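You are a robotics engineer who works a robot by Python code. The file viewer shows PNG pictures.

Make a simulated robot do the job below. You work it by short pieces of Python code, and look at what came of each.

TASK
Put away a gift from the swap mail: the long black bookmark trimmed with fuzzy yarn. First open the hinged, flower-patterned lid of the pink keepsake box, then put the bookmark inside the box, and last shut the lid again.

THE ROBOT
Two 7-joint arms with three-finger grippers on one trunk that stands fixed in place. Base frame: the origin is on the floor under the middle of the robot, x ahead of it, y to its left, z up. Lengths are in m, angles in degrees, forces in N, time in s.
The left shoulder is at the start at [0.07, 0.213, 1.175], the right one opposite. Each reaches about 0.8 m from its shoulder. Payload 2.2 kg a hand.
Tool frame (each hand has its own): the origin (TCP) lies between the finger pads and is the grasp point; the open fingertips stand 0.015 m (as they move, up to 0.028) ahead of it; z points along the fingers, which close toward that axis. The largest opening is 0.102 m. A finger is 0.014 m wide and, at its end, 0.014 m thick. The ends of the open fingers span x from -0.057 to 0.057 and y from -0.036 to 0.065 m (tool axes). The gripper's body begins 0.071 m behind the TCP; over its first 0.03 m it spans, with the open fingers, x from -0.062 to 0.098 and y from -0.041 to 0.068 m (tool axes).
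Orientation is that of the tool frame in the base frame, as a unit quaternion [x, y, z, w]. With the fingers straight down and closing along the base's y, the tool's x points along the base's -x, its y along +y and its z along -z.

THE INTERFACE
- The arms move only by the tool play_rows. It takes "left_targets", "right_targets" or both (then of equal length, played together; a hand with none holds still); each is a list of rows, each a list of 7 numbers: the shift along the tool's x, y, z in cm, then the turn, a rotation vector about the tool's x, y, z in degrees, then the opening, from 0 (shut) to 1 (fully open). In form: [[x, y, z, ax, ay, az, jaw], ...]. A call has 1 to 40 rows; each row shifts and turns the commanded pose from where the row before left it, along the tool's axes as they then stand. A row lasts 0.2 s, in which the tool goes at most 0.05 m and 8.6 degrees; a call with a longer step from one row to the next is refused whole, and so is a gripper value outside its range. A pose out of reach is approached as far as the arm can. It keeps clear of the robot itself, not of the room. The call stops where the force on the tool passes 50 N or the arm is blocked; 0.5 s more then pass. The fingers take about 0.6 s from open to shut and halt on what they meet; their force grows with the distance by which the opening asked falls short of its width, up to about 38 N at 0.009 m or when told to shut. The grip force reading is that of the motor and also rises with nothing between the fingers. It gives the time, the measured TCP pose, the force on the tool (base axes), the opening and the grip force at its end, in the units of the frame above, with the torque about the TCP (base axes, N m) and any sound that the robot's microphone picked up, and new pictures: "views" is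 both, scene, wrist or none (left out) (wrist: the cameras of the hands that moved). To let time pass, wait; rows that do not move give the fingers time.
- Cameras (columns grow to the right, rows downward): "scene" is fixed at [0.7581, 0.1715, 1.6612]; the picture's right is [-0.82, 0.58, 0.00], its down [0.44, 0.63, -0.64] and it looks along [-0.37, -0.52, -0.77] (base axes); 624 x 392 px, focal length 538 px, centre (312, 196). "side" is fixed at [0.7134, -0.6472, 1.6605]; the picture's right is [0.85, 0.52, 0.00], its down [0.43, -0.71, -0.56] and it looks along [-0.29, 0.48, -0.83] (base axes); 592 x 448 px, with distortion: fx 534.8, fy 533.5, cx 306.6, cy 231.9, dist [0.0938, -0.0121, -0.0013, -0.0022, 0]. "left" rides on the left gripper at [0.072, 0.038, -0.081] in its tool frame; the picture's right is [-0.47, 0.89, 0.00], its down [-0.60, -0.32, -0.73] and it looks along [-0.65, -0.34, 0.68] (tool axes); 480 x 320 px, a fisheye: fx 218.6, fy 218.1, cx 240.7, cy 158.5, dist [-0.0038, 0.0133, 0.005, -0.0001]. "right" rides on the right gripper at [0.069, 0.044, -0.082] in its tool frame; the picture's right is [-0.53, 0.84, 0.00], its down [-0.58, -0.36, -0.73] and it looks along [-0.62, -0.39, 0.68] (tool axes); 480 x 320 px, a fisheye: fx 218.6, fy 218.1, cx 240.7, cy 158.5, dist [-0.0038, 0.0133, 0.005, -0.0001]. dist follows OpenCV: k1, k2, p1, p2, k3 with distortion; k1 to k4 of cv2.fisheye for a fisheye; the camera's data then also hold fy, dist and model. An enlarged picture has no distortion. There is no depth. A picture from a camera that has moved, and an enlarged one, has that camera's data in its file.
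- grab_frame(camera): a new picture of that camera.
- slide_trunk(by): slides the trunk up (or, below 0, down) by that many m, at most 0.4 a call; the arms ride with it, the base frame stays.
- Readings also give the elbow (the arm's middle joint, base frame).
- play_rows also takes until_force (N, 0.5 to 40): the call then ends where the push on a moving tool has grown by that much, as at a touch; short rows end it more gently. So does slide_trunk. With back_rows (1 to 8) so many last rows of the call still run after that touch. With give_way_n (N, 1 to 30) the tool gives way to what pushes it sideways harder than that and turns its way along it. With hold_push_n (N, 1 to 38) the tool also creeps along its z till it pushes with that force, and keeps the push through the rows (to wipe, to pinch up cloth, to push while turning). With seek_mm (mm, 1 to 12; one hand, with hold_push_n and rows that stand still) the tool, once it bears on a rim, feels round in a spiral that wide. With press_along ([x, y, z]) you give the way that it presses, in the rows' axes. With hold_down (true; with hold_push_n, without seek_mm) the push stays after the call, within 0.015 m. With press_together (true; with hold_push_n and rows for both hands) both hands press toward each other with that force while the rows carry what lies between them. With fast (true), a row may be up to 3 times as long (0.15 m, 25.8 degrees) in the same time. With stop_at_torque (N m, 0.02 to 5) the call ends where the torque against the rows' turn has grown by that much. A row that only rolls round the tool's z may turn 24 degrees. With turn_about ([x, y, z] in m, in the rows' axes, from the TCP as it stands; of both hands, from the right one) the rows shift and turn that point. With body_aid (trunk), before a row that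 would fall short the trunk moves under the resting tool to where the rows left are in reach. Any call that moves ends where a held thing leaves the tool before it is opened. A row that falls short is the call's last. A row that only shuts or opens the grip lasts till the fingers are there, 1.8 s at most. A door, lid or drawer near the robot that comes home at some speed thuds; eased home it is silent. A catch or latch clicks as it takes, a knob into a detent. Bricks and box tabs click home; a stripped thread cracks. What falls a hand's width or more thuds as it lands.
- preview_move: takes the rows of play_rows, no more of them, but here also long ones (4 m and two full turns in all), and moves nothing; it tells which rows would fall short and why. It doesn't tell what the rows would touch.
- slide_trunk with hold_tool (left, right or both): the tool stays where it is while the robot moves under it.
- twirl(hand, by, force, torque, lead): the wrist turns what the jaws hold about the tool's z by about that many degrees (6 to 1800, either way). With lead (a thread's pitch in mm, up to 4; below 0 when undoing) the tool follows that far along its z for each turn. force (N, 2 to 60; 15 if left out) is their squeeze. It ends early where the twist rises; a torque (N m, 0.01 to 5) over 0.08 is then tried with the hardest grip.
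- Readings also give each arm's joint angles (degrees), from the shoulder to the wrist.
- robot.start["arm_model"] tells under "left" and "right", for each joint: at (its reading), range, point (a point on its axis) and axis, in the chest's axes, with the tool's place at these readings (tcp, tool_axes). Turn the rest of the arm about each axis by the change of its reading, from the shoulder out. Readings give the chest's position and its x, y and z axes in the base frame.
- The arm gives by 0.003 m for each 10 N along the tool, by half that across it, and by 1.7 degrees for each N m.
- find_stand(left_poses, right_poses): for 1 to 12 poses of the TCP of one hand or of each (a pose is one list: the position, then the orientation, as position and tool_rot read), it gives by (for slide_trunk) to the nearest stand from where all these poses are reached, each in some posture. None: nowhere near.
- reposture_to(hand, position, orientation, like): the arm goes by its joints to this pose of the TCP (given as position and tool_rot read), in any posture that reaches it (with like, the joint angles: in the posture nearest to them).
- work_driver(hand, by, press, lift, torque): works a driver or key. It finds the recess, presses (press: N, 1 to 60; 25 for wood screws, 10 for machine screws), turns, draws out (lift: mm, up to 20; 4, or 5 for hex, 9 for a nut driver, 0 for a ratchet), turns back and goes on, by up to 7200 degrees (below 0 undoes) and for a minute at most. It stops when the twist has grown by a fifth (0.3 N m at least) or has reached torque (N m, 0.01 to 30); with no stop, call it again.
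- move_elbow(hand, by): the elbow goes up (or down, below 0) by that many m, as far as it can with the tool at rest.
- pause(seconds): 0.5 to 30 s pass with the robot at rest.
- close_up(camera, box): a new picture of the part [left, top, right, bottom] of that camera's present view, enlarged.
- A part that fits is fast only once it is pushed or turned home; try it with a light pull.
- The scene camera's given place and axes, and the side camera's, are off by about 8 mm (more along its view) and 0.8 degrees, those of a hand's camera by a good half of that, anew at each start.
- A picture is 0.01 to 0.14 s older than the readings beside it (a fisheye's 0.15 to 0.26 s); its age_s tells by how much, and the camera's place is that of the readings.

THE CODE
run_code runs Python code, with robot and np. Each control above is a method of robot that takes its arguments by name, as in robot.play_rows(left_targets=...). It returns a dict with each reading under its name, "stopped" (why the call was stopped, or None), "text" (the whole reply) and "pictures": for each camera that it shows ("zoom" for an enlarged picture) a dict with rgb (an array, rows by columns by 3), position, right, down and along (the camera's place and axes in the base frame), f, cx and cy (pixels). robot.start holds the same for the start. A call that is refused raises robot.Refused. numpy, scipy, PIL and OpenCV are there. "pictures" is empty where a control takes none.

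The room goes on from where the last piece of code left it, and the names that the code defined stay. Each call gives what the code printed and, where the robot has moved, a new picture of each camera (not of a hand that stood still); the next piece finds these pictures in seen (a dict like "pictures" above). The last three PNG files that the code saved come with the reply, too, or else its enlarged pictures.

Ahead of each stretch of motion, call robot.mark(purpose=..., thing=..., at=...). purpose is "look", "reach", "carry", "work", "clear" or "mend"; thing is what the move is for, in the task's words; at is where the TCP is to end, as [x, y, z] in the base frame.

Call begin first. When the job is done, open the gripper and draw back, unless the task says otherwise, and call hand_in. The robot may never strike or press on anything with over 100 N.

Request:
begin()

```text
The code runs in /workdir/runs/start0.
time: 0.0
left_position: [0.4823, -0.0198, 1.1551]
left_tool_rot: [0.0, 1.0, -0.001, 0.0]
left_contact_force: [0.1, -0.5, -0.7]
left_ft_torque: [-0.01, -0.01, 0.01]
left_finger_gap: 0.1
left_finger_force: 0.0
left_joint angles: [107.5, 4.9, -77.2, 68.6, -78.2, 109.2, -112.4]
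left_elbow: [0.3575, 0.2105, 1.2705]
right_position: [0.325, -0.3358, 1.1661]
right_tool_rot: [0.0, 1.0, 0.0, -0.001]
right_contact_force: [-0.3, -0.6, 0.6]
right_ft_torque: [-0.02, -0.01, -0.02]
right_finger_gap: 0.0993
right_finger_force: 0.1
right_joint angles: [0.8, 115.3, 26.9, 117.8, -54.3, 99.9, -143.0]
right_elbow: [0.0937, -0.4803, 1.314]
trunk travel left (down, up): [-0.712, 0.228]
chest position: [0.0015, -0.0008, 1.1739]
chest axes: [[1.0, -0.0002, 0.0], [0.0002, 1.0, 0.0], [0.0, 0.0, 1.0]]
at 0 s; pictures: scene, right, left, side
```

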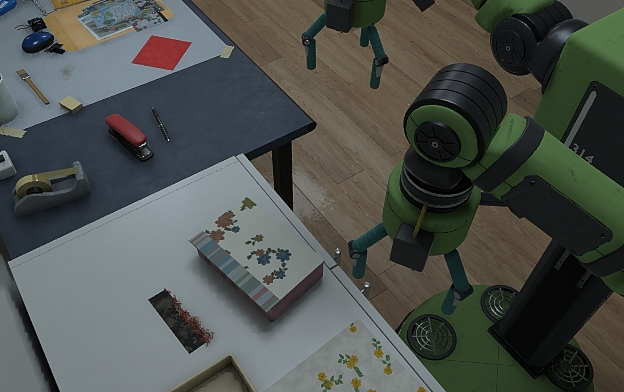

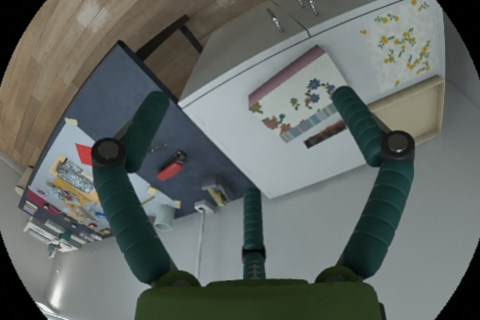

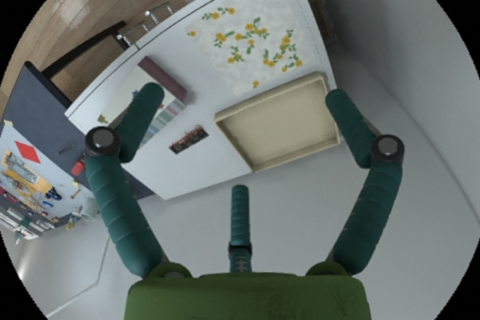

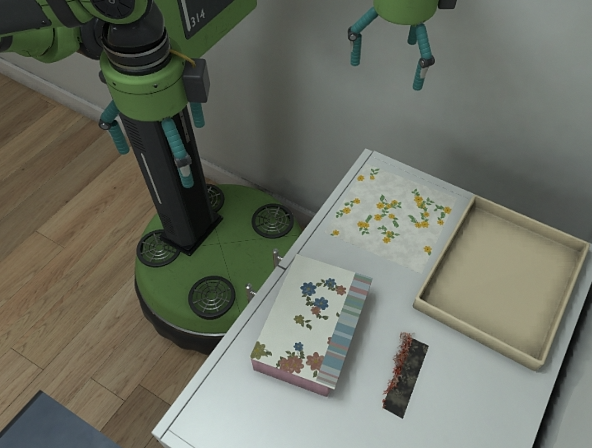

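```python
from PIL import Image
print(robot.start.keys())
for k,v in robot.start['pictures'].items(): print(k,{a:(b if a!='rgb' else b.shape) for a,b in v.items()})
print(robot.start['arm_model'])
Z={}
def zoom(cam,box,name):
    r=robot.close_up(camera=cam,box=box); p=r['pictures']['zoom']; Z[name]=p
    Image.fromarray(p['rgb']).save(name+'.png'); print(name,{a:(b if a!='rgb' else b.shape) for a,b in p.items()}); return p
zoom('scene',[175,175,345,335],'sc_box')
zoom('side',[230,240,400,410],'sd_box')
zoom('side',[350,320,460,430],'sd_bm')
```

```text
dict_keys(['stopped', 'text', 'time', 'left_position', 'left_tool_rot', 'left_contact_force', 'left_ft_torque', 'left_finger_gap', 'left_finger_force', 'left_joint angles', 'left_elbow', 'right_position', 'right_tool_rot', 'right_contact_force', 'right_ft_torque', 'right_finger_gap', 'right_finger_force', 'right_joint angles', 'right_elbow', 'trunk travel left (down, up)', 'chest position', 'chest axes', 'pictures', 'arm_model'])
scene {'position': array([0.7581, 0.1715, 1.6612]), 'right': array([-0.8168,  0.5769,  0.    ]), 'down': array([ 0.4434,  0.6277, -0.6398]), 'along': array([-0.3691, -0.5226, -0.7685]), 'f': 538.5, 'cx': 312.0, 'cy': 196.0, 'age_s': 0.09, 'rgb': (392, 624, 3)}
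right {'position': array([ 0.2547, -0.293 ,  1.2484]), 'right': array([5.345e-01, 8.452e-01, 5.000e-04]), 'down': array([ 0.5764, -0.3649,  0.7313]), 'along': array([ 0.6181, -0.3906, -0.6822]), 'f': 218.6, 'cx': 240.7, 'cy': 158.5, 'fy': 218.1, 'dist': array([-0.0038,  0.0133,  0.005 , -0.0001]), 'model': 'fisheye', 'age_s': 0.222, 'rgb': (320, 480, 3)}
left {'position': array([0.4107, 0.0186, 1.2369]), 'right': array([4.657e-01, 8.849e-01, 1.000e-04]), 'down': array([ 0.6041, -0.3179,  0.7308]), 'along': array([ 0.6467, -0.3403, -0.6826]), 'f': 218.6, 'cx': 240.7, 'cy': 158.5, 'fy': 218.1, 'dist': array([-0.0038,  0.0133,  0.005 , -0.0001]), 'model': 'fisheye', 'age_s': 0.216, 'rgb': (320, 480, 3)}
side {'position': array([ 0.7134, -0.6472,  1.6605]), 'right': array([0.8534, 0.5212, 0.    ]), 'down': array([ 0.4329, -0.7088, -0.5569]), 'along': array([-0.2903,  0.4753, -0.8306]), 'f': 534.8, 'cx': 306.6, 'cy': 231.9, 'fy': 533.5, 'dist': array([ 0.0938, -0.0121, -0.0013, -0.0022,  0.    ]), 'model': 'radial', 'age_s': 0.074, 'rgb': (448, 592, 3)}
{'left': {'at': [107.47, 4.86, -77.22, 68.57, -78.23, 109.18, -112.35], 'range': [[-66.0, 170.0], [-23.0, 147.0], [-147.0, 147.0], [2.0, 144.0], [-164.0, 164.0], [-115.0, 115.0], [-172.0, 172.0]], 'point': [[0.07, 0.1462, 0.0], [0.07, 0.2133, 0.0], [0.156, 0.2209, 0.0271], [0.357, 0.2109, 0.097], [0.4143, 0.1455, 0.1318], [0.4822, -0.0198, 0.194], [0.4822, -0.0199, 0.139]], 'axis': [[0.0, -1.0, 0.0], [-0.3002, 0.0, 0.9539], [-0.9505, -0.0847, -0.2991], [0.3106, -0.2204, -0.9246], [-0.3588, 0.8736, -0.3288], [0.9251, 0.3798, -0.0004], [0.0003, 0.0003, 1.0]], 'slides': [False, False, False, False, False, False, False], 'tcp': [0.4822, -0.0199, -0.0195], 'tool_axes': [[-1.0, 0.0005, 0.0003], [0.0005, 1.0, -0.0003], [-0.0003, -0.0003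, -1.0]]}, 'right': {'at': [0.82, 115.31, 26.86, 117.85, -54.32, 99.94, -142.96], 'range': [[-66.0, 170.0], [-23.0, 147.0], [-147.0, 147.0], [2.0, 144.0], [-164.0, 164.0], [-115.0, 115.0], [-172.0, 172.0]], 'point': [[0.07, -0.1462, 0.0], [0.07, -0.2133, 0.0], [0.0695, -0.2951, 0.0387], [0.0936, -0.4804, 0.141], [0.1754, -0.4479, 0.1729], [0.3243, -0.3357, 0.2056], [0.3243, -0.3357, 0.1506]], 'axis': [[0.0, -1.0, 0.0], [-0.9999, 0.0, -0.0143], [-0.0061, -0.904, 0.4275], [-0.4632, 0.3814, 0.8], [0.7865, 0.593, 0.1726], [-0.602, 0.7985, -0.0002], [0.0001, -0.0002, -1.0]], 'slides': [False, False, False, False, False, False, False], 'tcp': [0.3243, -0.3357, -0.0079], 'tool_axes': [[-1.0, 0.0004, -0.0001], [0.0004, 1.0, -0.0002], [0.0001, -0.0002, -1.0]]}}
sc_box {'position': array([0.7581, 0.1715, 1.6612]), 'right': array([-0.8168,  0.5769,  0.    ]), 'down': array([ 0.4434,  0.6277, -0.6398]), 'along': array([-0.3691, -0.5226, -0.7685]), 'f': 1319.3, 'cx': 439.4, 'cy': 51.5, 'age_s': 0.09, 'rgb': (392, 624, 3)}
sd_box {'position': array([ 0.7134, -0.6472,  1.6605]), 'right': array([0.8534, 0.5212, 0.    ]), 'down': array([ 0.4329, -0.7088, -0.5569]), 'along': array([-0.2903,  0.4753, -0.8306]), 'f': 1426.5, 'cx': 273.5, 'cy': -21.8, 'age_s': 0.074, 'rgb': (450, 592, 3)}
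sd_bm {'position': array([ 0.7134, -0.6472,  1.6605]), 'right': array([0.8534, 0.5212, 0.    ]), 'down': array([ 0.4329, -0.7088, -0.5569]), 'along': array([-0.2903,  0.4753, -0.8306]), 'f': 2215.8, 'cx': -108.8, 'cy': -363.3, 'age_s': 0.074, 'rgb': (450, 592, 3)}
at 0 s; pictures: sc_box.png, sd_box.png, sd_bm.png
```

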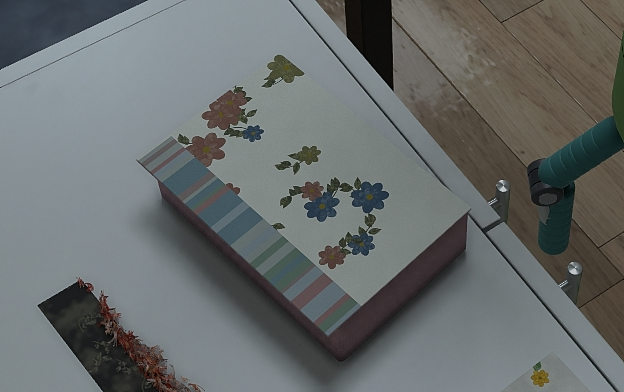

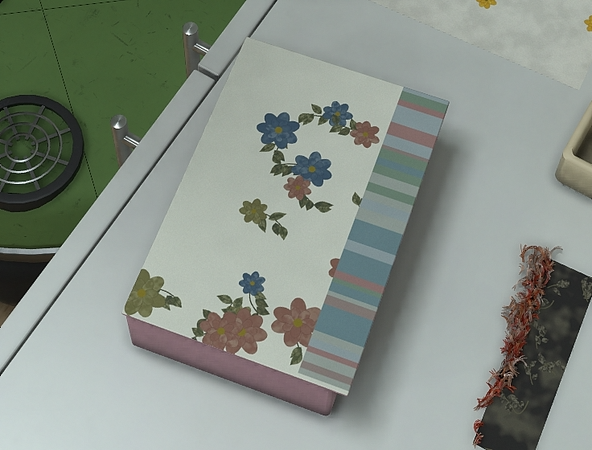

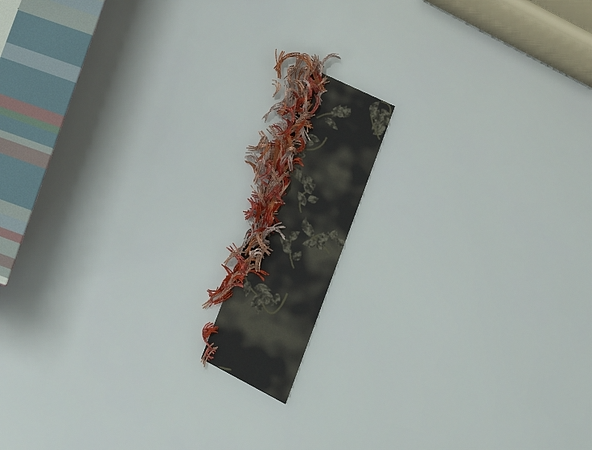

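```python
import cv2
def ray(p,u,v):
    f=p['f'];fy=p.get('fy',f)
    K=np.array([[f,0,p['cx']],[0,fy,p['cy']],[0,0,1.]])
    pt=np.array([[[u,v]]],float)
    m=p.get('model')
    if m=='fisheye': x,y=cv2.fisheye.undistortPoints(pt,K,np.array(p['dist'],float))[0,0]
    elif m=='radial': x,y=cv2.undistortPoints(pt,K,np.array(p['dist'],float))[0,0]
    else: x,y=(u-p['cx'])/f,(v-p['cy'])/fy
    d=x*p['right']+y*p['down']+p['along']; return np.array(p['position']),d/np.linalg.norm(d)
def tri(*obs):
    A=np.zeros((3,3));b=np.zeros(3);R=[ray(*o) for o in obs]
    for o,d in R:
        M=np.eye(3)-np.outer(d,d);A+=M;b+=M@o
    x=np.linalg.solve(A,b)
    return x,[round(float(np.linalg.norm(np.cross(x-o,d))),4) for o,d in R]
def onz(p,u,v,z):
    o,d=ray(p,u,v);return o+d*(z-o[2])/d[2]
def proj(p,X):
    X=np.atleast_2d(X)-p['position']; c=np.stack([X@p['right'],X@p['down'],X@p['along']],1)
    f=p['f'];fy=p.get('fy',f);K=np.array([[f,0,p['cx']],[0,fy,p['cy']],[0,0,1.]])
    m=p.get('model')
    if m=='fisheye': return cv2.fisheye.projectPoints(c[None],np.zeros(3),np.zeros(3),K,np.array(p['dist'],float))[0][0]
    return cv2.projectPoints(c,np.zeros(3),np.zeros(3),K,np.array(p['dist'],float) if m=='radial' else np.zeros(5))[0][:,0]
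np.set_printoptions(precision=4,suppress=True)
for n,a,b in [('A',(137,160),(349,395)),('B',(278,53),(123,313)),('C',(470,209),(247,37)),('D',(328,336),(449,101))]:
    print(n,tri((Z['sc_box'],*a),(Z['sd_box'],*b)))
zoom('scene',[245,250,345,330],'sc_c')
zoom('side',[240,335,350,410],'sd_c')
zoom('scene',[135,275,235,365],'sc_bm')
```

```text
A (array([ 0.6182, -0.4112,  0.868 ]), [0.0005, 0.0005])
B (array([ 0.4828, -0.4381,  0.8695]), [0.0012, 0.0012])
C (array([ 0.4426, -0.2389,  0.8625]), [0.0012, 0.0012])
D (array([ 0.5784, -0.2126,  0.8625]), [0.0005, 0.0005])
sc_c {'position': array([0.7581, 0.1715, 1.6612]), 'right': array([-0.8168,  0.5769,  0.    ]), 'down': array([ 0.4434,  0.6277, -0.6398]), 'along': array([-0.3691, -0.5226, -0.7685]), 'f': 2638.7, 'cx': 395.3, 'cy': -264.6, 'age_s': 0.09, 'rgb': (392, 624, 3)}
sd_c {'position': array([ 0.7134, -0.6472,  1.6605]), 'right': array([0.8534, 0.5212, 0.    ]), 'down': array([ 0.4329, -0.7088, -0.5569]), 'along': array([-0.2903,  0.4753, -0.8306]), 'f': 2890.4, 'cx': 357.8, 'cy': -531.0, 'age_s': 0.074, 'rgb': (450, 592, 3)}
sc_bm {'position': array([0.7581, 0.1715, 1.6612]), 'right': array([-0.8168,  0.5769,  0.    ]), 'down': array([ 0.4434,  0.6277, -0.6398]), 'along': array([-0.3691, -0.5226, -0.7685]), 'f': 2345.5, 'cx': 865.2, 'cy': -344.1, 'age_s': 0.09, 'rgb': (392, 624, 3)}
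at 0 s; pictures: sc_c.png, sd_c.png, sc_bm.png
```

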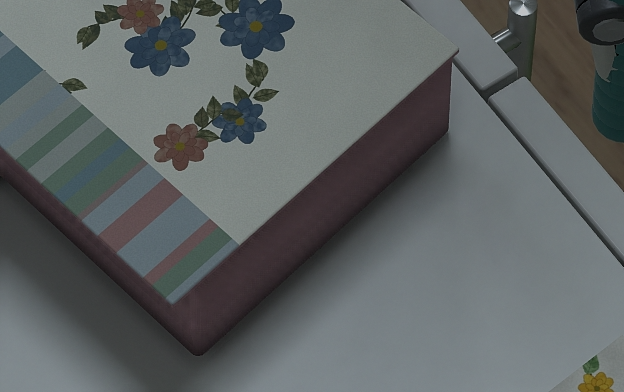

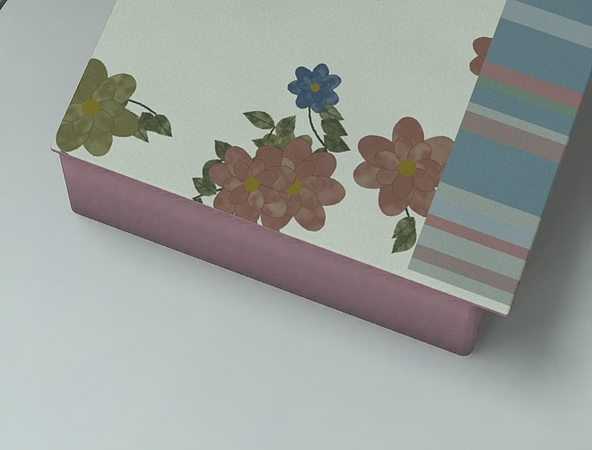

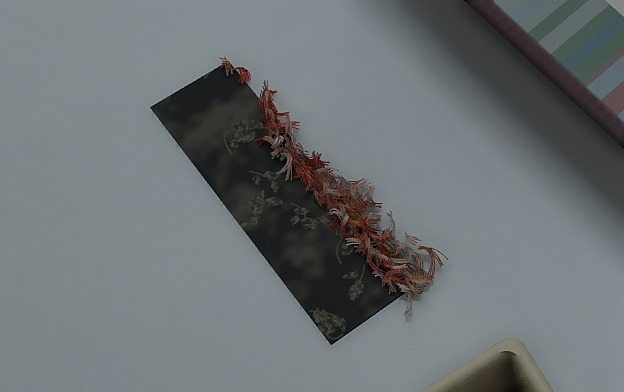

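```python
for n,a,b in [('bm1',(150,107),(286,404)),('bm2',(331,345),(394,106)),('bm3',(226,63),(203,358))]:
    print(n,tri((Z['sc_bm'],*a),(Z['sd_bm'],*b)))
S=robot.start['pictures']
print('corner',tri((S['scene'],242,153),(S['side'],152,432)))
zoom('right',[235,35,365,160],'r_box')
zoom('left',[90,45,220,165],'l_box')
```

```text
bm1 (array([ 0.724 , -0.3794,  0.8111]), [0.0009, 0.0009])
bm2 (array([ 0.7099, -0.248 ,  0.8066]), [0.001, 0.001])
bm3 (array([ 0.6898, -0.3804,  0.8109]), [0.001, 0.001])
corner (array([ 0.4077, -0.5924,  0.8147]), [0.0014, 0.0014])
r_box {'position': array([ 0.2547, -0.293 ,  1.2484]), 'right': array([0.5345, 0.8452, 0.0005]), 'down': array([ 0.5764, -0.3649,  0.7313]), 'along': array([ 0.6181, -0.3906, -0.6822]), 'f': 633.6, 'cx': 18.3, 'cy': 467.1, 'age_s': 0.222, 'rgb': (480, 480, 3)}
l_box {'position': array([0.4107, 0.0186, 1.2369]), 'right': array([0.4657, 0.8849, 0.0001]), 'down': array([ 0.6041, -0.3179,  0.7308]), 'along': array([ 0.6467, -0.3403, -0.6826]), 'f': 579.3, 'cx': 534.9, 'cy': 431.6, 'age_s': 0.216, 'rgb': (480, 480, 3)}
at 0 s; pictures: r_box.png, l_box.png
```

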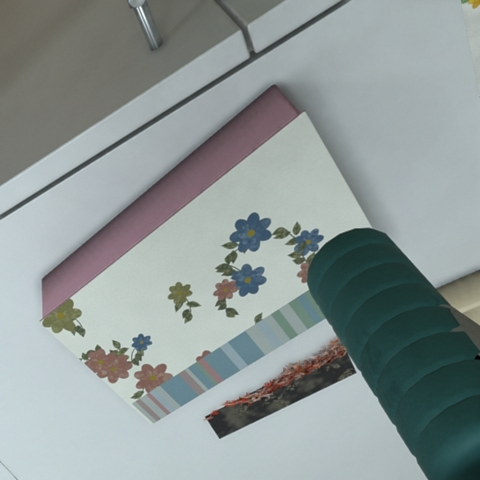

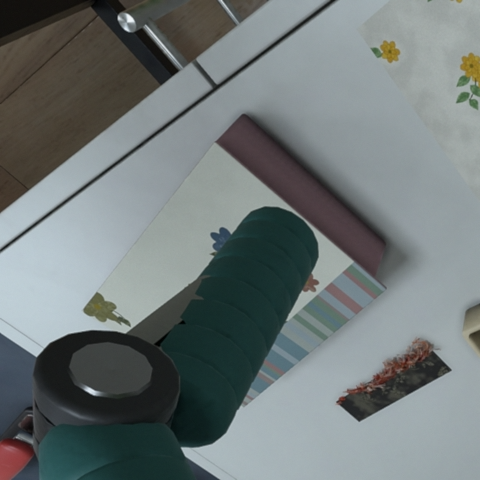

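```python
from scipy.optimize import least_squares
from scipy.spatial.transform import Rotation as Rot
obs={'A':[('sc_box',137,160),('sd_box',349,395),('r_box',153,423),('sd_c',509,314)],
'B':[('sd_box',123,313),('r_box',39,321),('l_box',82,309),('sd_c',51,147)],
'C':[('sc_box',470,209),('sd_box',247,37),('r_box',305,111),('l_box',215,141),('sc_c',458,50)],
'D':[('sc_box',328,336),('sd_box',449,101),('l_box',386,289),('sc_c',171,303)],
'bm1':[('sc_bm',150,107),('sd_bm',286,404),('r_box',219,439),('l_box',359,422)],
'bm2':[('sc_bm',331,345),('sd_bm',394,106),('l_box',451,370)],
'bm3':[('sc_bm',226,63),('sd_bm',203,358),('r_box',205,418),('l_box',335,402)],
'Cb':[('sc_c',447,133),('r_box',275,84),('l_box',244,113)]}
camof=lambda n:{'sc':0,'sd':1,'r':2,'l':3}[n.split('_')[0]]
def corr(p,c):
    q=dict(p);R=Rot.from_rotvec(c[3:]).as_matrix()
    q['position']=p['position']+c[:3]
    for k in('right','down','along'):q[k]=R@p[k]
    return q
names=list(obs)
X0=np.array([tri(*[(Z[n],u,v) for n,u,v in obs[k]])[0] for k in names])
def res(x):
    C=x[:24].reshape(4,6);X=x[24:].reshape(-1,3);r=[]
    for k,P in zip(names,X):
        for n,u,v in obs[k]:
            r+=list((proj(corr(Z[n],C[camof(n)]),P)[0]-[u,v])/1.2)
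    for i,s in enumerate([1,1,.55,.55]):
        r+=list(C[i,:3]/(0.005*s))+list(C[i,3:]/np.radians(0.5*s))
    r+=list((X[1:4,2]-X[0,2])/0.0003)+list((X[5:7,2]-X[4,2])/0.0003)
    r+=[(X[4,2]-X[7,2])/0.003]
    return np.array(r)
sol=least_squares(res,np.r_[np.zeros(24),X0.ravel()],x_scale=0.005)
CC=sol.x[:24].reshape(4,6);XX=dict(zip(names,sol.x[24:].reshape(-1,3)))
print(sol.cost,CC)
for k in XX:print(k,XX[k])
print(np.sqrt(np.diag(np.linalg.inv(sol.jac.T@sol.jac)))[24:27])
for a,b in['AB','BC','CD','DA']:d=XX[b]-XX[a];print(a,b,np.linalg.norm(d),np.degrees(np.arctan2(d[1],d[0])))
for a,b in[('bm1','bm2'),('bm1','bm3')]:d=XX[b]-XX[a];print(a,b,np.linalg.norm(d),np.degrees(np.arctan2(d[1],d[0])))
zoom('side',[330,0,450,100],'sd_lh')
zoom('side',[85,60,225,200],'sd_rh')
zoom('scene',[335,170,495,325],'sc_lh')
```

```text
12.97873755483601 [[ 0.0025  0.0026 -0.0077  0.0116  0.0035  0.0057]
 [ 0.001   0.0037  0.0005  0.0055 -0.0051  0.0033]
 [-0.0015 -0.0029 -0.0002 -0.0033  0.005  -0.0044]
 [ 0.0004  0.001   0.0023 -0.0017 -0.0035 -0.0004]]
A [ 0.621  -0.3993  0.8546]
B [ 0.4835 -0.4269  0.8545]
C [ 0.4442 -0.2272  0.8545]
D [ 0.5808 -0.2004  0.8547]
bm1 [ 0.7277 -0.3663  0.7983]
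bm2 [ 0.7129 -0.2342  0.7982]
bm3 [ 0.6932 -0.3676  0.7983]
Cb [ 0.4458 -0.2291  0.797 ]
[0.0025 0.0025 0.0037]
A B 0.14023095960911147 -168.6325318626002
B C 0.20360055292420035 101.1358864747952
C D 0.1392256552954167 11.097366869023041
D A 0.20294268347609773 -78.5805839093187
bm1 bm2 0.13295850044822222 96.3855828224957
bm1 bm3 0.034571286461965674 -177.91283429573303
sd_lh {'position': array([ 0.7134, -0.6472,  1.6605]), 'right': array([0.8534, 0.5212, 0.    ]), 'down': array([ 0.4329, -0.7088, -0.5569]), 'along': array([-0.2903,  0.4753, -0.8306]), 'f': 2467.7, 'cx': -85.0, 'cy': 1053.2, 'age_s': 0.074, 'rgb': (450, 592, 3)}
sd_rh {'position': array([ 0.7134, -0.6472,  1.6605]), 'right': array([0.8534, 0.5212, 0.    ]), 'down': array([ 0.4329, -0.7088, -0.5569]), 'along': array([-0.2903,  0.4753, -0.8306]), 'f': 1736.7, 'cx': 779.8, 'cy': 552.0, 'age_s': 0.074, 'rgb': (450, 592, 3)}
sc_lh {'position': array([0.7581, 0.1715, 1.6612]), 'right': array([-0.8168,  0.5769,  0.    ]), 'down': array([ 0.4434,  0.6277, -0.6398]), 'along': array([-0.3691, -0.5226, -0.7685]), 'f': 1361.9, 'cx': 51.5, 'cy': 65.8, 'age_s': 0.09, 'rgb': (392, 624, 3)}
at 0 s; pictures: sd_lh.png, sd_rh.png, sc_lh.png
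```

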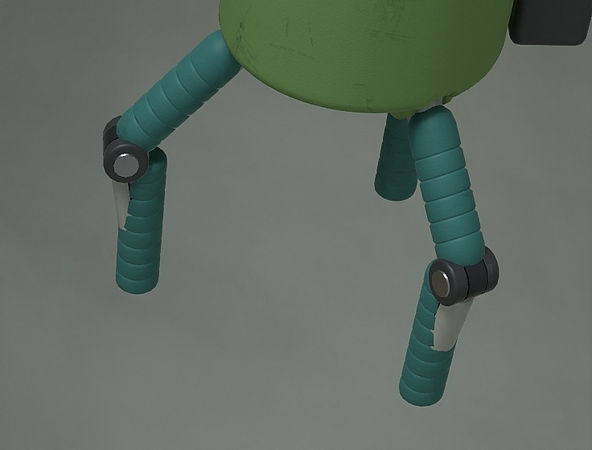

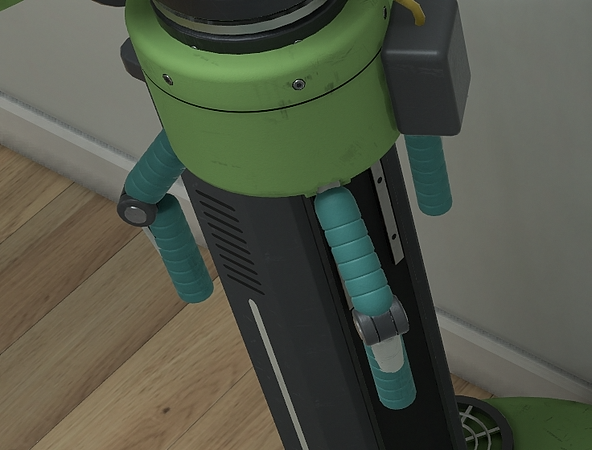

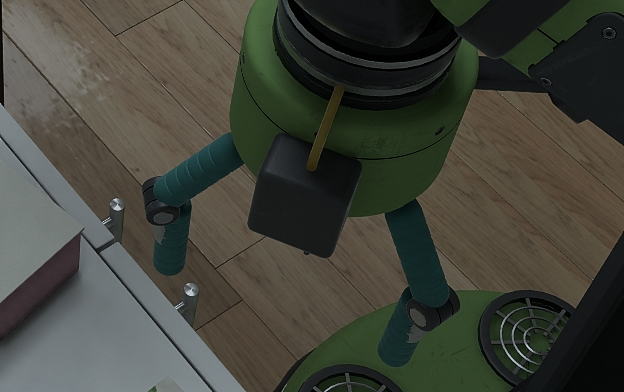

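```python
AM=robot.start['arm_model']
def fk(hand,q,full=False):
    m=AM[hand];R=np.eye(3);t=np.zeros(3);pts=[]
    for i in range(7):
        p=np.array(m['point'][i]);a=np.array(m['axis'][i]);a=a/np.linalg.norm(a)
        pts.append(R@p+t)
        Ri=Rot.from_rotvec(a*np.radians(q[i]-m['at'][i])).as_matrix()
        t=t+R@(p-Ri@p);R=R@Ri
    P=R@np.array(m['tcp'])+t;T=R@np.array(m['tool_axes']).T
    return (P,T,np.array(pts)) if full else (P,T)
for e in [2,10,15,20,30,40,60]:
    q=list(AM['right']['at']);q[3]=e;_,_,pts=fk('right',q,True);print(e,np.linalg.norm(pts[5]-pts[1]))
def Rdown(yaw,tilt=0,tdir=0):
    # yaw: base direction of tool +y ; tilt: lean of the fingers toward base direction tdir
    y=np.array([np.cos(np.radians(yaw)),np.sin(np.radians(yaw)),0]);z=np.array([0,0,-1.]);R=np.stack([np.cross(y,z),y,z],1)
    d=np.array([np.cos(np.radians(tdir)),np.sin(np.radians(tdir)),0])
    return Rot.from_rotvec(np.cross(z,d)*np.radians(tilt)).as_matrix()@R
Q=lambda R:list(map(float,Rot.from_matrix(R).as_quat()))
for x in [0.62,0.64,0.66,0.695]:
  for tilt in [0,8,14,20]:
    r=robot.find_stand(right_poses=[[x,-0.30,0.82]+Q(Rdown(6,tilt,0))]);print(x,tilt,r['text'][:150])
zoom('side',[375,375,425,425],'sd_bm1')
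zoom('side',[390,325,440,375],'sd_bm2')
zoom('scene',[170,315,225,360],'sc_bm2')
```

```text
2 0.580902562055058
10 0.5827946250657696
15 0.5825375963829155
20 0.5811734161962289
30 0.5751361505565933
40 0.5647290000788658
60 0.5311563803366153
0.62 0 by: None
0.62 8 by: -0.1
0.62 14 by: -0.1
0.62 20 by: -0.1
0.64 0 by: None
0.64 8 by: -0.1
0.64 14 by: -0.1
0.64 20 by: -0.1
0.66 0 by: None
0.66 8 by: None
0.66 14 by: -0.1
0.66 20 by: -0.1
0.695 0 by: None
0.695 8 by: None
0.695 14 by: None
0.695 20 by: None
sd_bm1 {'position': array([ 0.7134, -0.6472,  1.6605]), 'right': array([0.8534, 0.5212, 0.    ]), 'down': array([ 0.4329, -0.7088, -0.5569]), 'along': array([-0.2903,  0.4753, -0.8306]), 'f': 4894.1, 'cx': -551.6, 'cy': -1301.1, 'age_s': 0.074, 'rgb': (450, 592, 3)}
sd_bm2 {'position': array([ 0.7134, -0.6472,  1.6605]), 'right': array([0.8534, 0.5212, 0.    ]), 'down': array([ 0.4329, -0.7088, -0.5569]), 'along': array([-0.2903,  0.4753, -0.8306]), 'f': 4845.6, 'cx': -680.2, 'cy': -840.6, 'age_s': 0.074, 'rgb': (450, 592, 3)}
sc_bm2 {'position': array([0.7581, 0.1715, 1.6612]), 'right': array([-0.8168,  0.5769,  0.    ]), 'down': array([ 0.4434,  0.6277, -0.6398]), 'along': array([-0.3691, -0.5226, -0.7685]), 'f': 4691.0, 'cx': 1309.4, 'cy': -1036.6, 'age_s': 0.09, 'rgb': (392, 624, 3)}
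at 0 s; pictures: scene, side, sd_bm1.png, sd_bm2.png, sc_bm2.png
```

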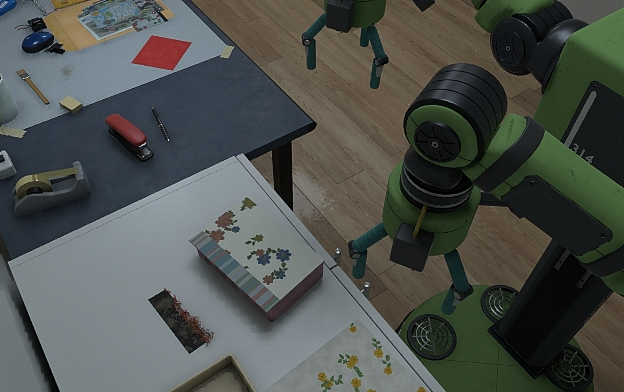

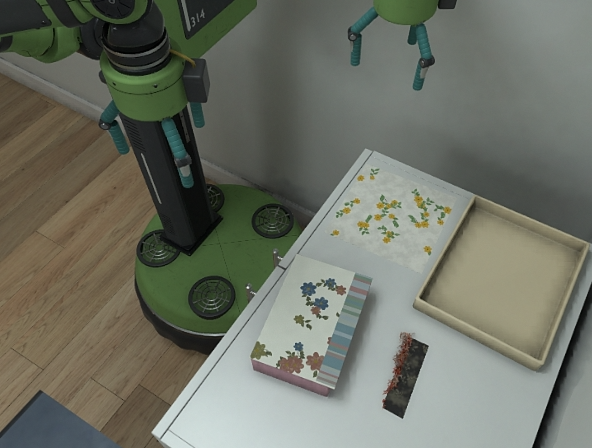

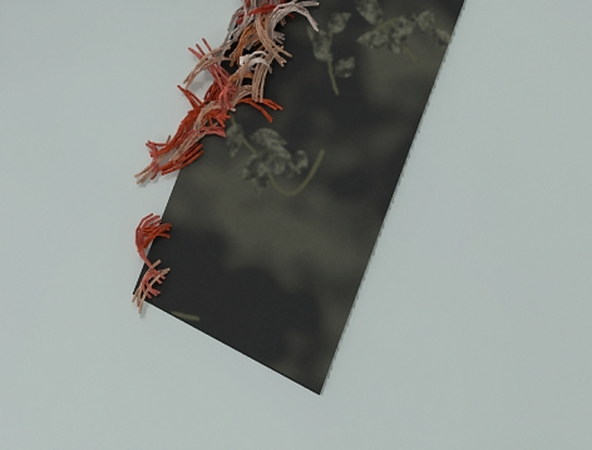

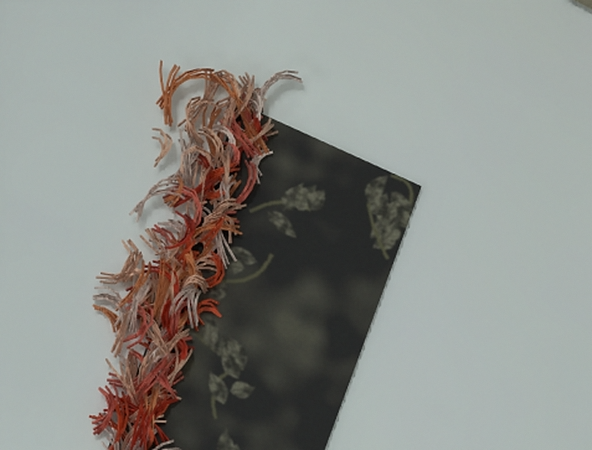

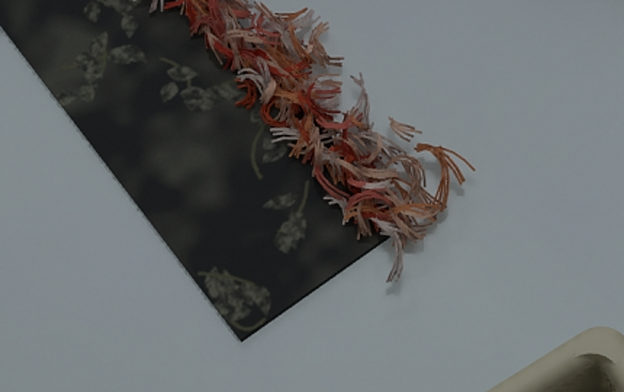

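```python
state=dict(robot.start)
def pose(hand): return np.array(state[hand+'_position']),Rot.from_quat(state[hand+'_tool_rot']).as_matrix()
def row(P0,R0,P1,R1,j):
    return [float(v) for v in np.r_[R0.T@(np.array(P1)-P0)*100,np.degrees(Rot.from_matrix(R0.T@R1).as_rotvec()),j]]
P0,R0=pose('right')
for x,t in [(0.60,0),(0.62,0),(0.63,0),(0.64,0),(0.65,0),(0.66,0),(0.71,20),(0.71,25),(0.73,30)]:
    r=robot.preview_move(right_targets=[row(P0,R0,[x,-0.28,0.97],Rdown(6,t,0),0.7)]);print(x,t,r['text'][:400])
sd=corr(S['side'],CC[1]);sc=corr(S['scene'],CC[0])
for n,u,v,z in [('tray1',414,300,.825),('tray2',541,366,.825),('tray3',475,196,.825),('sheet1',329,238,.797),('sheet2',421,272,.797),('edge1',152,432,.797),('edge2',367,149,.797),('back',530,447,.797)]:
    print(n,onz(sd,u,v,z))
print(tri((sd,414,301),(sc,231,353)))
for n,u,v,z in [('c1',242,153,.797),('c2',9,262,.797)]:
    print(n,onz(sc,u,v,z))
print('desk',tri((sd,41,391),(sc,316,124)))
```

```text
0.6 0 right hand would fall short: row 1 (row 1: joint 1, 2 at its end (1 is at the shoulder); short by 0.022 m and 5.0 degrees; another posture of the arm reaches the last pose; with body_aid the robot looks for a place from which the rows are in reach)
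0.62 0 right hand would fall short: row 1 (row 1: joint 1, 2 at its end (1 is at the shoulder); short by 0.043 m and 9.0 degrees; another posture of the arm reaches the last pose; with body_aid the robot looks for a place from which the rows are in reach)
0.63 0 right hand would fall short: row 1 (row 1: joint 1, 2 at its end (1 is at the shoulder); short by 0.053 m and 12.0 degrees; another posture of the arm reaches the last pose; with body_aid the robot looks for a place from which the rows are in reach)
0.64 0 right hand would fall short: row 1 (row 1: joint 1, 2 at its end (1 is at the shoulder); short by 0.062 m and 13.0 degrees; another posture of the arm reaches the last pose; with body_aid the robot looks for a place from which the rows are in reach)
0.65 0 right hand would fall short: row 1 (row 1: joint 1, 2 at its end (1 is at the shoulder); short by 0.072 m and 15.0 degrees; another posture of the arm reaches the last pose; with body_aid the robot looks for a place from which the rows are in reach)
0.66 0 right hand would fall short: row 1 (row 1: joint 1, 2 at its end (1 is at the shoulder); short by 0.082 m and 18.0 degrees; no clear posture reaches the last pose from here; it does with the tool turned by [2.0, -15.0, 0.0] degrees about the base axes; with body_aid the robot looks for a place from which the rows are in reach)
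0.71 20 right hand would fall short: row 1 (row 1: joint 1, 2 at its end (1 is at the shoulder); short by 0.067 m and 13.0 degrees; another posture of the arm reaches the last pose; with body_aid the robot looks for a place from which the rows are in reach)
0.71 25 right hand would fall short: row 1 (row 1: joint 1, 2 at its end (1 is at the shoulder); short by 0.051 m and 10.0 degrees; another posture of the arm reaches the last pose; with body_aid the robot looks for a place from which the rows are in reach)
0.73 30 right hand would fall short: row 1 (row 1: joint 1, 2 at its end (1 is at the shoulder); short by 0.058 m and 11.0 degrees; another posture of the arm reaches the last pose; with body_aid the robot looks for a place from which the rows are in reach)
tray1 [ 0.6572 -0.184   0.825 ]
tray2 [ 0.8765 -0.1835  0.825 ]
tray3 [0.6608 0.0862 0.825 ]
sheet1 [ 0.459  -0.1339  0.797 ]
sheet2 [ 0.6417 -0.1093  0.797 ]
edge1 [ 0.4083 -0.584   0.797 ]
edge2 [0.4123 0.1097 0.797 ]
back [ 0.906  -0.3004  0.797 ]
(array([ 0.6583, -0.1854,  0.8242]), [0.0003, 0.0003])
c1 [ 0.4089 -0.5845  0.797 ]
c2 [ 0.9068 -0.5857  0.797 ]
desk (array([ 0.1822, -0.6227,  0.7342]), [0.0004, 0.0004])
at 0 s; pictures: scene, side
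```

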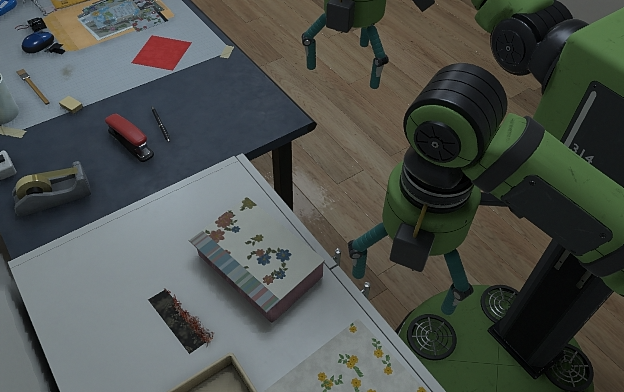

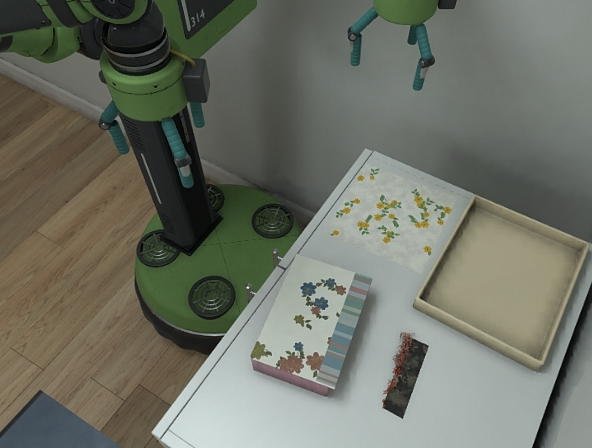

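```python
PL,RL=pose('left')
zd=corr(Z['sd_lh'],CC[1]);zc=corr(Z['sc_lh'],CC[0])
def tool(P,X,R): 
    t=R.T@(X-P);return t,round(float(np.hypot(t[0],t[1])),4),round(float(np.degrees(np.arctan2(t[1],t[0]))),1)
for n,a,b in [('kn210',(463,276),(160,200)),('tip210',(421,394),(169,264)),('tip90',(395,188),(396,353))]:
    X,e=tri((zd,*a),(zc,*b));print(n,tool(PL,X,RL),e)
def onplane(p,u,v,P,n):
    o,d=ray(p,u,v);return o+d*((P-o)@n)/(d@n)
nrm=RL@np.array([np.sin(np.radians(30)),np.cos(np.radians(30)),0])
for n,a in [('base',(232,48)),('kn',(126,150)),('tip',(137,281))]:
    print(n,tool(PL,onplane(zd,*a,PL,nrm),RL))
# box frame
yawb=np.radians(11.25);U=np.array([np.cos(yawb),np.sin(yawb),0]);V=np.array([-U[1],U[0],0]);W=np.array([0,0,1.])
C0=XX['C'].copy()
bx=lambda X:np.array([(X-C0)@U,(X-C0)@V,X[2]])
for k in XX:print(k,bx(XX[k]))
a=corr(Z['sd_c'],CC[1]);b=corr(Z['sc_c'],CC[0]);l=corr(Z['l_box'],CC[3])
print('front bottom -y',bx(onz(a,470,356,.797)),'back bottom',bx(onz(a,72,212,.797)))
print('front bottom +y',bx(onz(b,198,358,.797)),bx(onz(b,100,268,.797)),bx(onz(b,330,238,.797)))
print('l',bx(onz(l,387,243,.797)))
# yarn
a=corr(Z['sd_bm2'],CC[1]);b=corr(Z['sc_bm2'],CC[0])
print(tri((a,162,62),(b,474,168)),tri((a,300,78),(b,392,282)),tri((a,420,186),(b,241,342)))
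zoom('side',[335,255,385,305],'sd_D')
zoom('scene',[180,225,225,270],'sc_A')
zoom('left',[160,75,205,120],'l_D')
```

```text
kn210 (array([-0.061 , -0.0326, -0.0342]), 0.0691, -151.9) [0.0001, 0.0001]
tip210 (array([-0.055 , -0.0282,  0.0159]), 0.0618, -152.8) [0.0003, 0.0003]
tip90 (array([-0.004 ,  0.0596,  0.0154]), 0.0597, 93.9) [0.0007, 0.0007]
base (array([ 0.028 , -0.0162, -0.0675]), 0.0324, -30.0)
kn (array([ 0.0527, -0.0304, -0.0318]), 0.0609, -30.0)
tip (array([ 0.0463, -0.0267,  0.0172]), 0.0534, -30.0)
A [ 0.1398 -0.2033  0.8546]
B [-0.0004 -0.2036  0.8545]
C [0.     0.     0.8545]
D [ 0.1392 -0.0004  0.8547]
bm1 [ 0.2509 -0.1918  0.7983]
bm2 [ 0.2622 -0.0593  0.7982]
bm3 [ 0.2168 -0.1863  0.7983]
Cb [ 0.0012 -0.0022  0.797 ]
front bottom -y [ 0.1297 -0.2011  0.797 ] back bottom [ 0.0007 -0.2021  0.797 ]
front bottom +y [ 0.1289 -0.0024  0.797 ] [ 0.1293 -0.0532  0.797 ] [ 0.0631 -0.0024  0.797 ]
l [ 0.1299 -0.0023  0.797 ]
(array([ 0.6605, -0.2387,  0.8009]), [0.0004, 0.0004]) (array([ 0.6843, -0.2274,  0.8001]), [0.0003, 0.0003]) (array([ 0.713 , -0.2341,  0.7976]), [0.0, 0.0])
sd_D {'position': array([ 0.7134, -0.6472,  1.6605]), 'right': array([0.8534, 0.5212, 0.    ]), 'down': array([ 0.4329, -0.7088, -0.5569]), 'along': array([-0.2903,  0.4753, -0.8306]), 'f': 4813.7, 'cx': -184.1, 'cy': -208.7, 'age_s': 0.074, 'rgb': (450, 592, 3)}
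sc_A {'position': array([0.7581, 0.1715, 1.6612]), 'right': array([-0.8168,  0.5769,  0.    ]), 'down': array([ 0.4434,  0.6277, -0.6398]), 'along': array([-0.3691, -0.5226, -0.7685]), 'f': 4691.0, 'cx': 1265.9, 'cy': -252.6, 'age_s': 0.09, 'rgb': (392, 624, 3)}
l_D {'position': array([0.4107, 0.0186, 1.2369]), 'right': array([0.4657, 0.8849, 0.0001]), 'down': array([ 0.6041, -0.3179,  0.7308]), 'along': array([ 0.6467, -0.3403, -0.6826]), 'f': 1790.6, 'cx': 754.8, 'cy': 780.3, 'age_s': 0.216, 'rgb': (480, 480, 3)}
at 0 s; pictures: sd_D.png, sc_A.png, l_D.png
```

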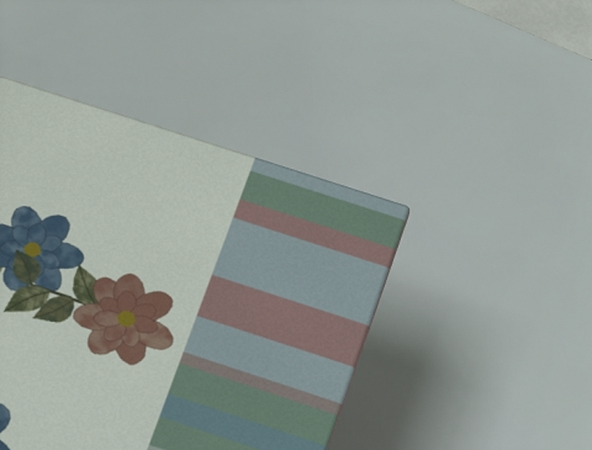

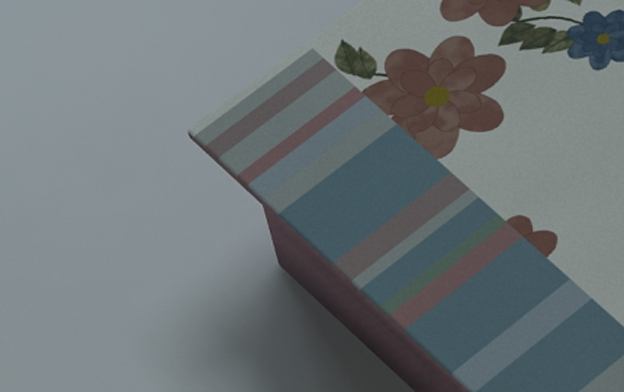

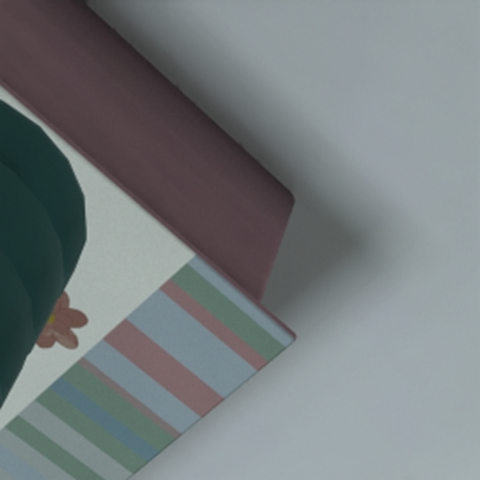

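```python
zoom('scene',[290,0,400,100],'sc_rh')
P0,R0=pose('left')
for x in [0.60,0.62,0.63,0.64,0.65]:
    r=robot.preview_move(left_targets=[row(P0,R0,[x,0.275,0.873],Rdown(120,0,0),0.7)]);print(x,r['text'][:300])
def Rlid(roll,tilt):
    # fingers along -V, leaning down by tilt; camera (tool 30 deg) on the lid's outer side; rolled about tool z
    z=-V*np.cos(np.radians(tilt))-W*np.sin(np.radians(tilt))
    up=W*np.cos(np.radians(tilt))-V*np.sin(np.radians(tilt))
    R=np.stack([up,np.cross(z,up),z],1)
    return R@Rot.from_euler('z',-30+roll,degrees=True).as_matrix()
wd=lambda u,v,z:np.array([C0[0],C0[1],0])+u*U+v*V+z*W
rows=[];Pp,Rp=P0,R0
for P,R in [(wd(.138,.06,.885+.05),Rlid(0,15)),(wd(.138,.0,.87+.05),Rlid(0,15)),(wd(.085,.0,.955+.05),Rlid(45,15)),(wd(-.03,.0,.975+.05),Rlid(105,15))]:
    rows.append(row(Pp,Rp,P,R,0.35));Pp,Rp=P,R
r=robot.preview_move(left_targets=rows);print(np.array(rows),r)
```

```text
sc_rh {'position': array([0.7581, 0.1715, 1.6612]), 'right': array([-0.8168,  0.5769,  0.    ]), 'down': array([ 0.4434,  0.6277, -0.6398]), 'along': array([-0.3691, -0.5226, -0.7685]), 'f': 2110.9, 'cx': 182.6, 'cy': 768.3, 'age_s': 0.09, 'rgb': (392, 624, 3)}
0.6 every row is in reach
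0.62 every row is in reach
0.63 every row is in reach
0.64 every row is in reach
0.65 left hand would fall short: row 1 (row 1: the arm is stretched; short by 0.012 m and 1.0 degrees; the last pose is in reach with the trunk moved by -0.05 m; with body_aid the robot looks for a place from which the rows are in reach)
[[  -8.5544  -12.1153   22.0343   53.1465   74.1259 -108.4842    0.35  ]
 [   0.0901    0.052     6.1838    0.        0.        0.        0.35  ]
 [   4.4604    8.6951   -2.2      -0.        0.       45.        0.35  ]
 [   4.8424   10.6081   -0.5176    0.       -0.       60.        0.35  ]] {'stopped': None, 'text': 'every row is in reach', 'every row is in reach': '', 'pictures': {}}
at 0 s; pictures: scene, side, sc_rh.png
```

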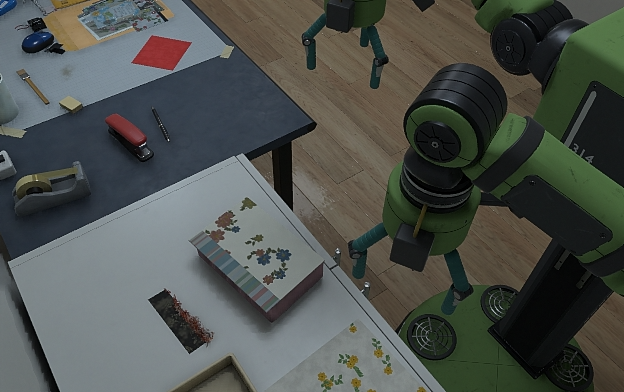

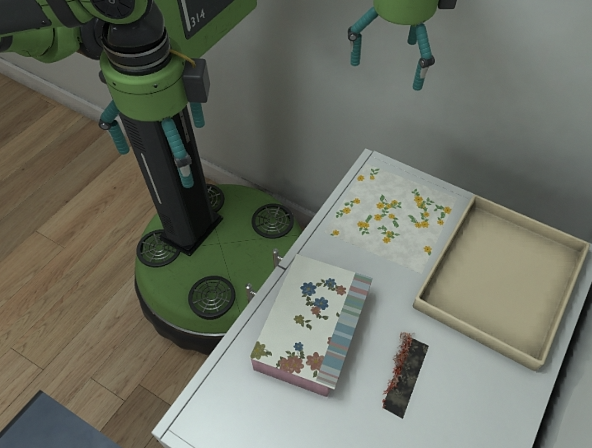

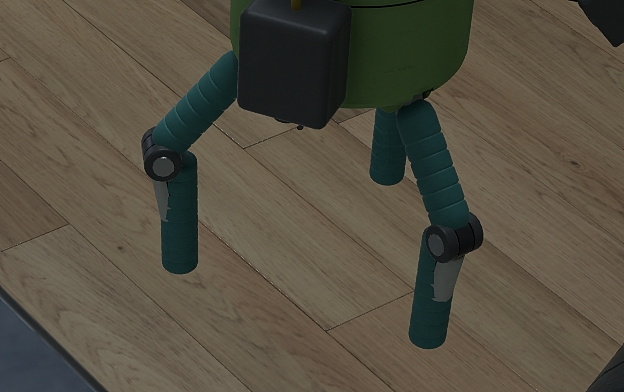

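```python
from scipy.interpolate import CubicSpline,PchipInterpolator
from scipy.spatial.transform import Slerp,RotationSpline
CMD={h:(*pose(h),1.0) for h in('left','right')}
def upd(r):
    state.update({k:v for k,v in r.items() if k!='pictures'});return r
def path(hand,wps,step=0.035,ang=7.5,ease=True,start=None):
    P0,R0,j0=start or CMD[hand]
    Ps=np.array([P0]+[w[0] for w in wps]);Rs=Rot.from_matrix([R0]+[w[1] for w in wps]);js=[j0]+[w[2] for w in wps]
    d=[max(np.linalg.norm(Ps[i+1]-Ps[i])/step,np.degrees((Rs[i].inv()*Rs[i+1]).magnitude())/ang,0.2) for i in range(len(wps))]
    t=np.r_[0,np.cumsum(d)];fp=PchipInterpolator(t,Ps);fr=Slerp(t,Rs)
    n=int(np.ceil(t[-1]+(1.4 if ease and t[-1]>2 else 0)));w=np.ones(n)
    if ease and n>=4: w[0]=0.55;w[-1]=0.35;w[-2]=0.75
    ts=np.minimum(np.cumsum(w)/w.sum()*t[-1],t[-1])
    return [(fp(s),fr(s).as_matrix(),float(np.interp(s,t,js))) for s in ts]
def torows(hand,ps):
    Pp,Rp,_=CMD[hand];rows=[]
    for P,R,j in ps: rows.append(row(Pp,Rp,P,R,j));Pp,Rp=np.array(P),R
    return rows
def show(r,hand):
    print('t',r.get('time'),'stopped:',r['stopped'])
    for k in('position','tool_rot','contact_force','ft_torque','finger_gap','finger_force','joint angles','elbow'):print(' ',k,r.get(hand+'_'+k))
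    print('  chest',r.get('chest position'),' box coords',bx(np.array(r[hand+'_position'])))
def play(hand,ps,**kw):
    r=upd(robot.play_rows(**{hand+'_targets':torows(hand,ps)},**kw))
    if r['stopped'] or any(k in kw for k in('hold_push_n','give_way_n')): CMD[hand]=(*pose(hand),ps[-1][2])
    else: CMD[hand]=(np.array(ps[-1][0]),ps[-1][1],ps[-1][2])
    show(r,hand);print('  cmd-meas',CMD[hand][0]-pose(hand)[0],np.degrees(Rot.from_matrix(CMD[hand][1]@pose(hand)[1].T).as_rotvec()));return r
L=lambda a:[float(x) for x in a]
robot.mark(purpose='reach',thing='flower-patterned lid of the pink keepsake box',at=L(wd(.139,.0,.8635)))
r=upd(robot.slide_trunk(by=-0.05));print(r['text'])
CMD={h:(*pose(h),1.0) for h in('left','right')}
ps=path('left',[(wd(.139,.06,.868),Rlid(0,15),0.35)],ang=8.2)
print(len(ps),robot.preview_move(left_targets=torows('left',ps))['text'])
r=play('left',ps)
```

```text
time: 1.3
left_position: [0.4829, -0.0204, 1.1055]
left_tool_rot: [0.001, 1.0, -0.001, 0.0]
left_contact_force: [-0.6, 0.4, 0.5]
left_ft_torque: [-0.05, 0.04, 0.01]
left_finger_gap: 0.1
left_finger_force: 0.1
left_joint angles: [107.5, 4.8, -77.0, 68.5, -78.3, 109.3, -112.3]
left_elbow: [0.3576, 0.2089, 1.2235]
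right_position: [0.3245, -0.3351, 1.1164]
right_tool_rot: [0.0, 1.0, 0.0, -0.001]
right_contact_force: [0.5, 0.9, 0.1]
right_ft_torque: [-0.01, -0.03, 0.03]
right_finger_gap: 0.0993
right_finger_force: 0.2
right_joint angles: [0.7, 115.3, 27.1, 117.8, -54.3, 100.1, -142.9]
right_elbow: [0.095, -0.4788, 1.2662]
trunk travel left (down, up): [-0.662, 0.278]
chest position: [-0.0009, -0.001, 1.1245]
chest axes: [[1.0, 0.0, 0.0003], [0.0, 1.0, -0.0001], [-0.0003, 0.0001, 1.0]]
19 every row is in reach
t 5.5 stopped: None
  position [0.5685, -0.14, 0.868]
  tool_rot [0.725, -0.325, 0.354, 0.493]
  contact_force [-0.3, 0.4, -0.2]
  ft_torque [0.0, -0.02, 0.04]
  finger_gap 0.0348
  finger_force 0.1
  joint angles [57.9, 12.7, -74.0, 64.2, -50.2, 30.3, -47.1]
  elbow [0.3283, 0.2497, 0.972]
  chest [-0.0001, -0.0007, 1.1231]  box coords [0.1389 0.0612 0.868 ]
  cmd-meas [ 0.0003 -0.0012  0.    ] [-0.2093 -0.2136 -0.3302]
at 5 s; pictures: scene, right, left, side
```

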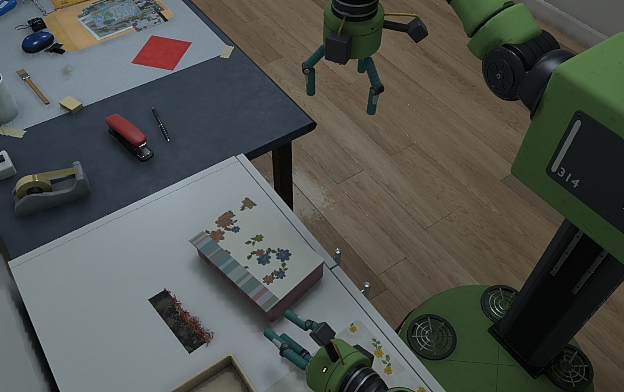

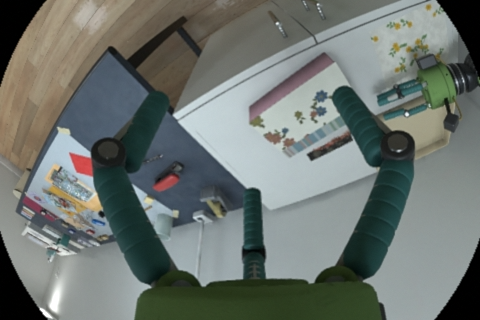

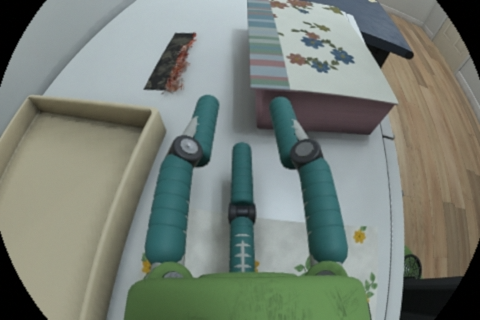

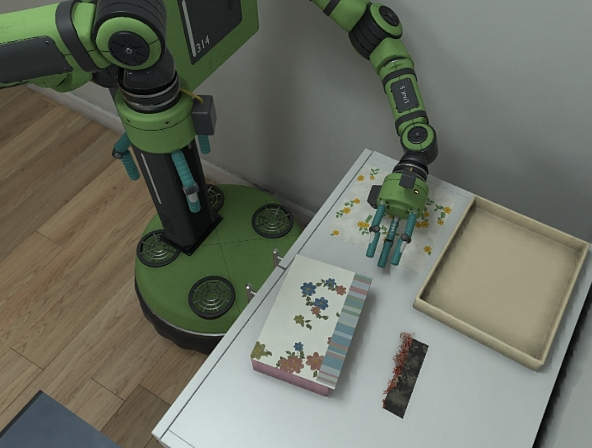

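```python
PL1,RL1=pose('left');Z['l_1']=seen['left']
print('wall',onz(sd,2,66,0),onz(sd,303,228,0))
zoom('left',[190,60,320,190],'l_1z')
zoom('side',[345,215,425,295],'sd_1')
zoom('scene',[250,290,340,375],'sc_1')
```

```text
wall [-1.4927  0.3598  0.    ] [0.1176 0.3234 0.    ]
l_1z {'position': array([ 0.5593, -0.0847,  0.9677]), 'right': array([-0.9773, -0.2085,  0.0397]), 'down': array([-0.2025,  0.86  , -0.4683]), 'along': array([ 0.0635, -0.4657, -0.8827]), 'f': 723.2, 'cx': 183.5, 'cy': 369.2, 'age_s': 0.194, 'rgb': (480, 480, 3)}
sd_1 {'position': array([ 0.7134, -0.6472,  1.6605]), 'right': array([0.8534, 0.5212, 0.    ]), 'down': array([ 0.4329, -0.7088, -0.5569]), 'along': array([-0.2903,  0.4753, -0.8306]), 'f': 3006.7, 'cx': -143.7, 'cy': 95.1, 'age_s': 0.052, 'rgb': (450, 592, 3)}
sc_1 {'position': array([0.7581, 0.1715, 1.6612]), 'right': array([-0.8168,  0.5769,  0.    ]), 'down': array([ 0.4434,  0.6277, -0.6398]), 'along': array([-0.3691, -0.5226, -0.7685]), 'f': 2483.5, 'cx': 390.4, 'cy': -433.5, 'age_s': 0.068, 'rgb': (392, 624, 3)}
at 5 s; pictures: l_1z.png, sd_1.png, sc_1.png
```

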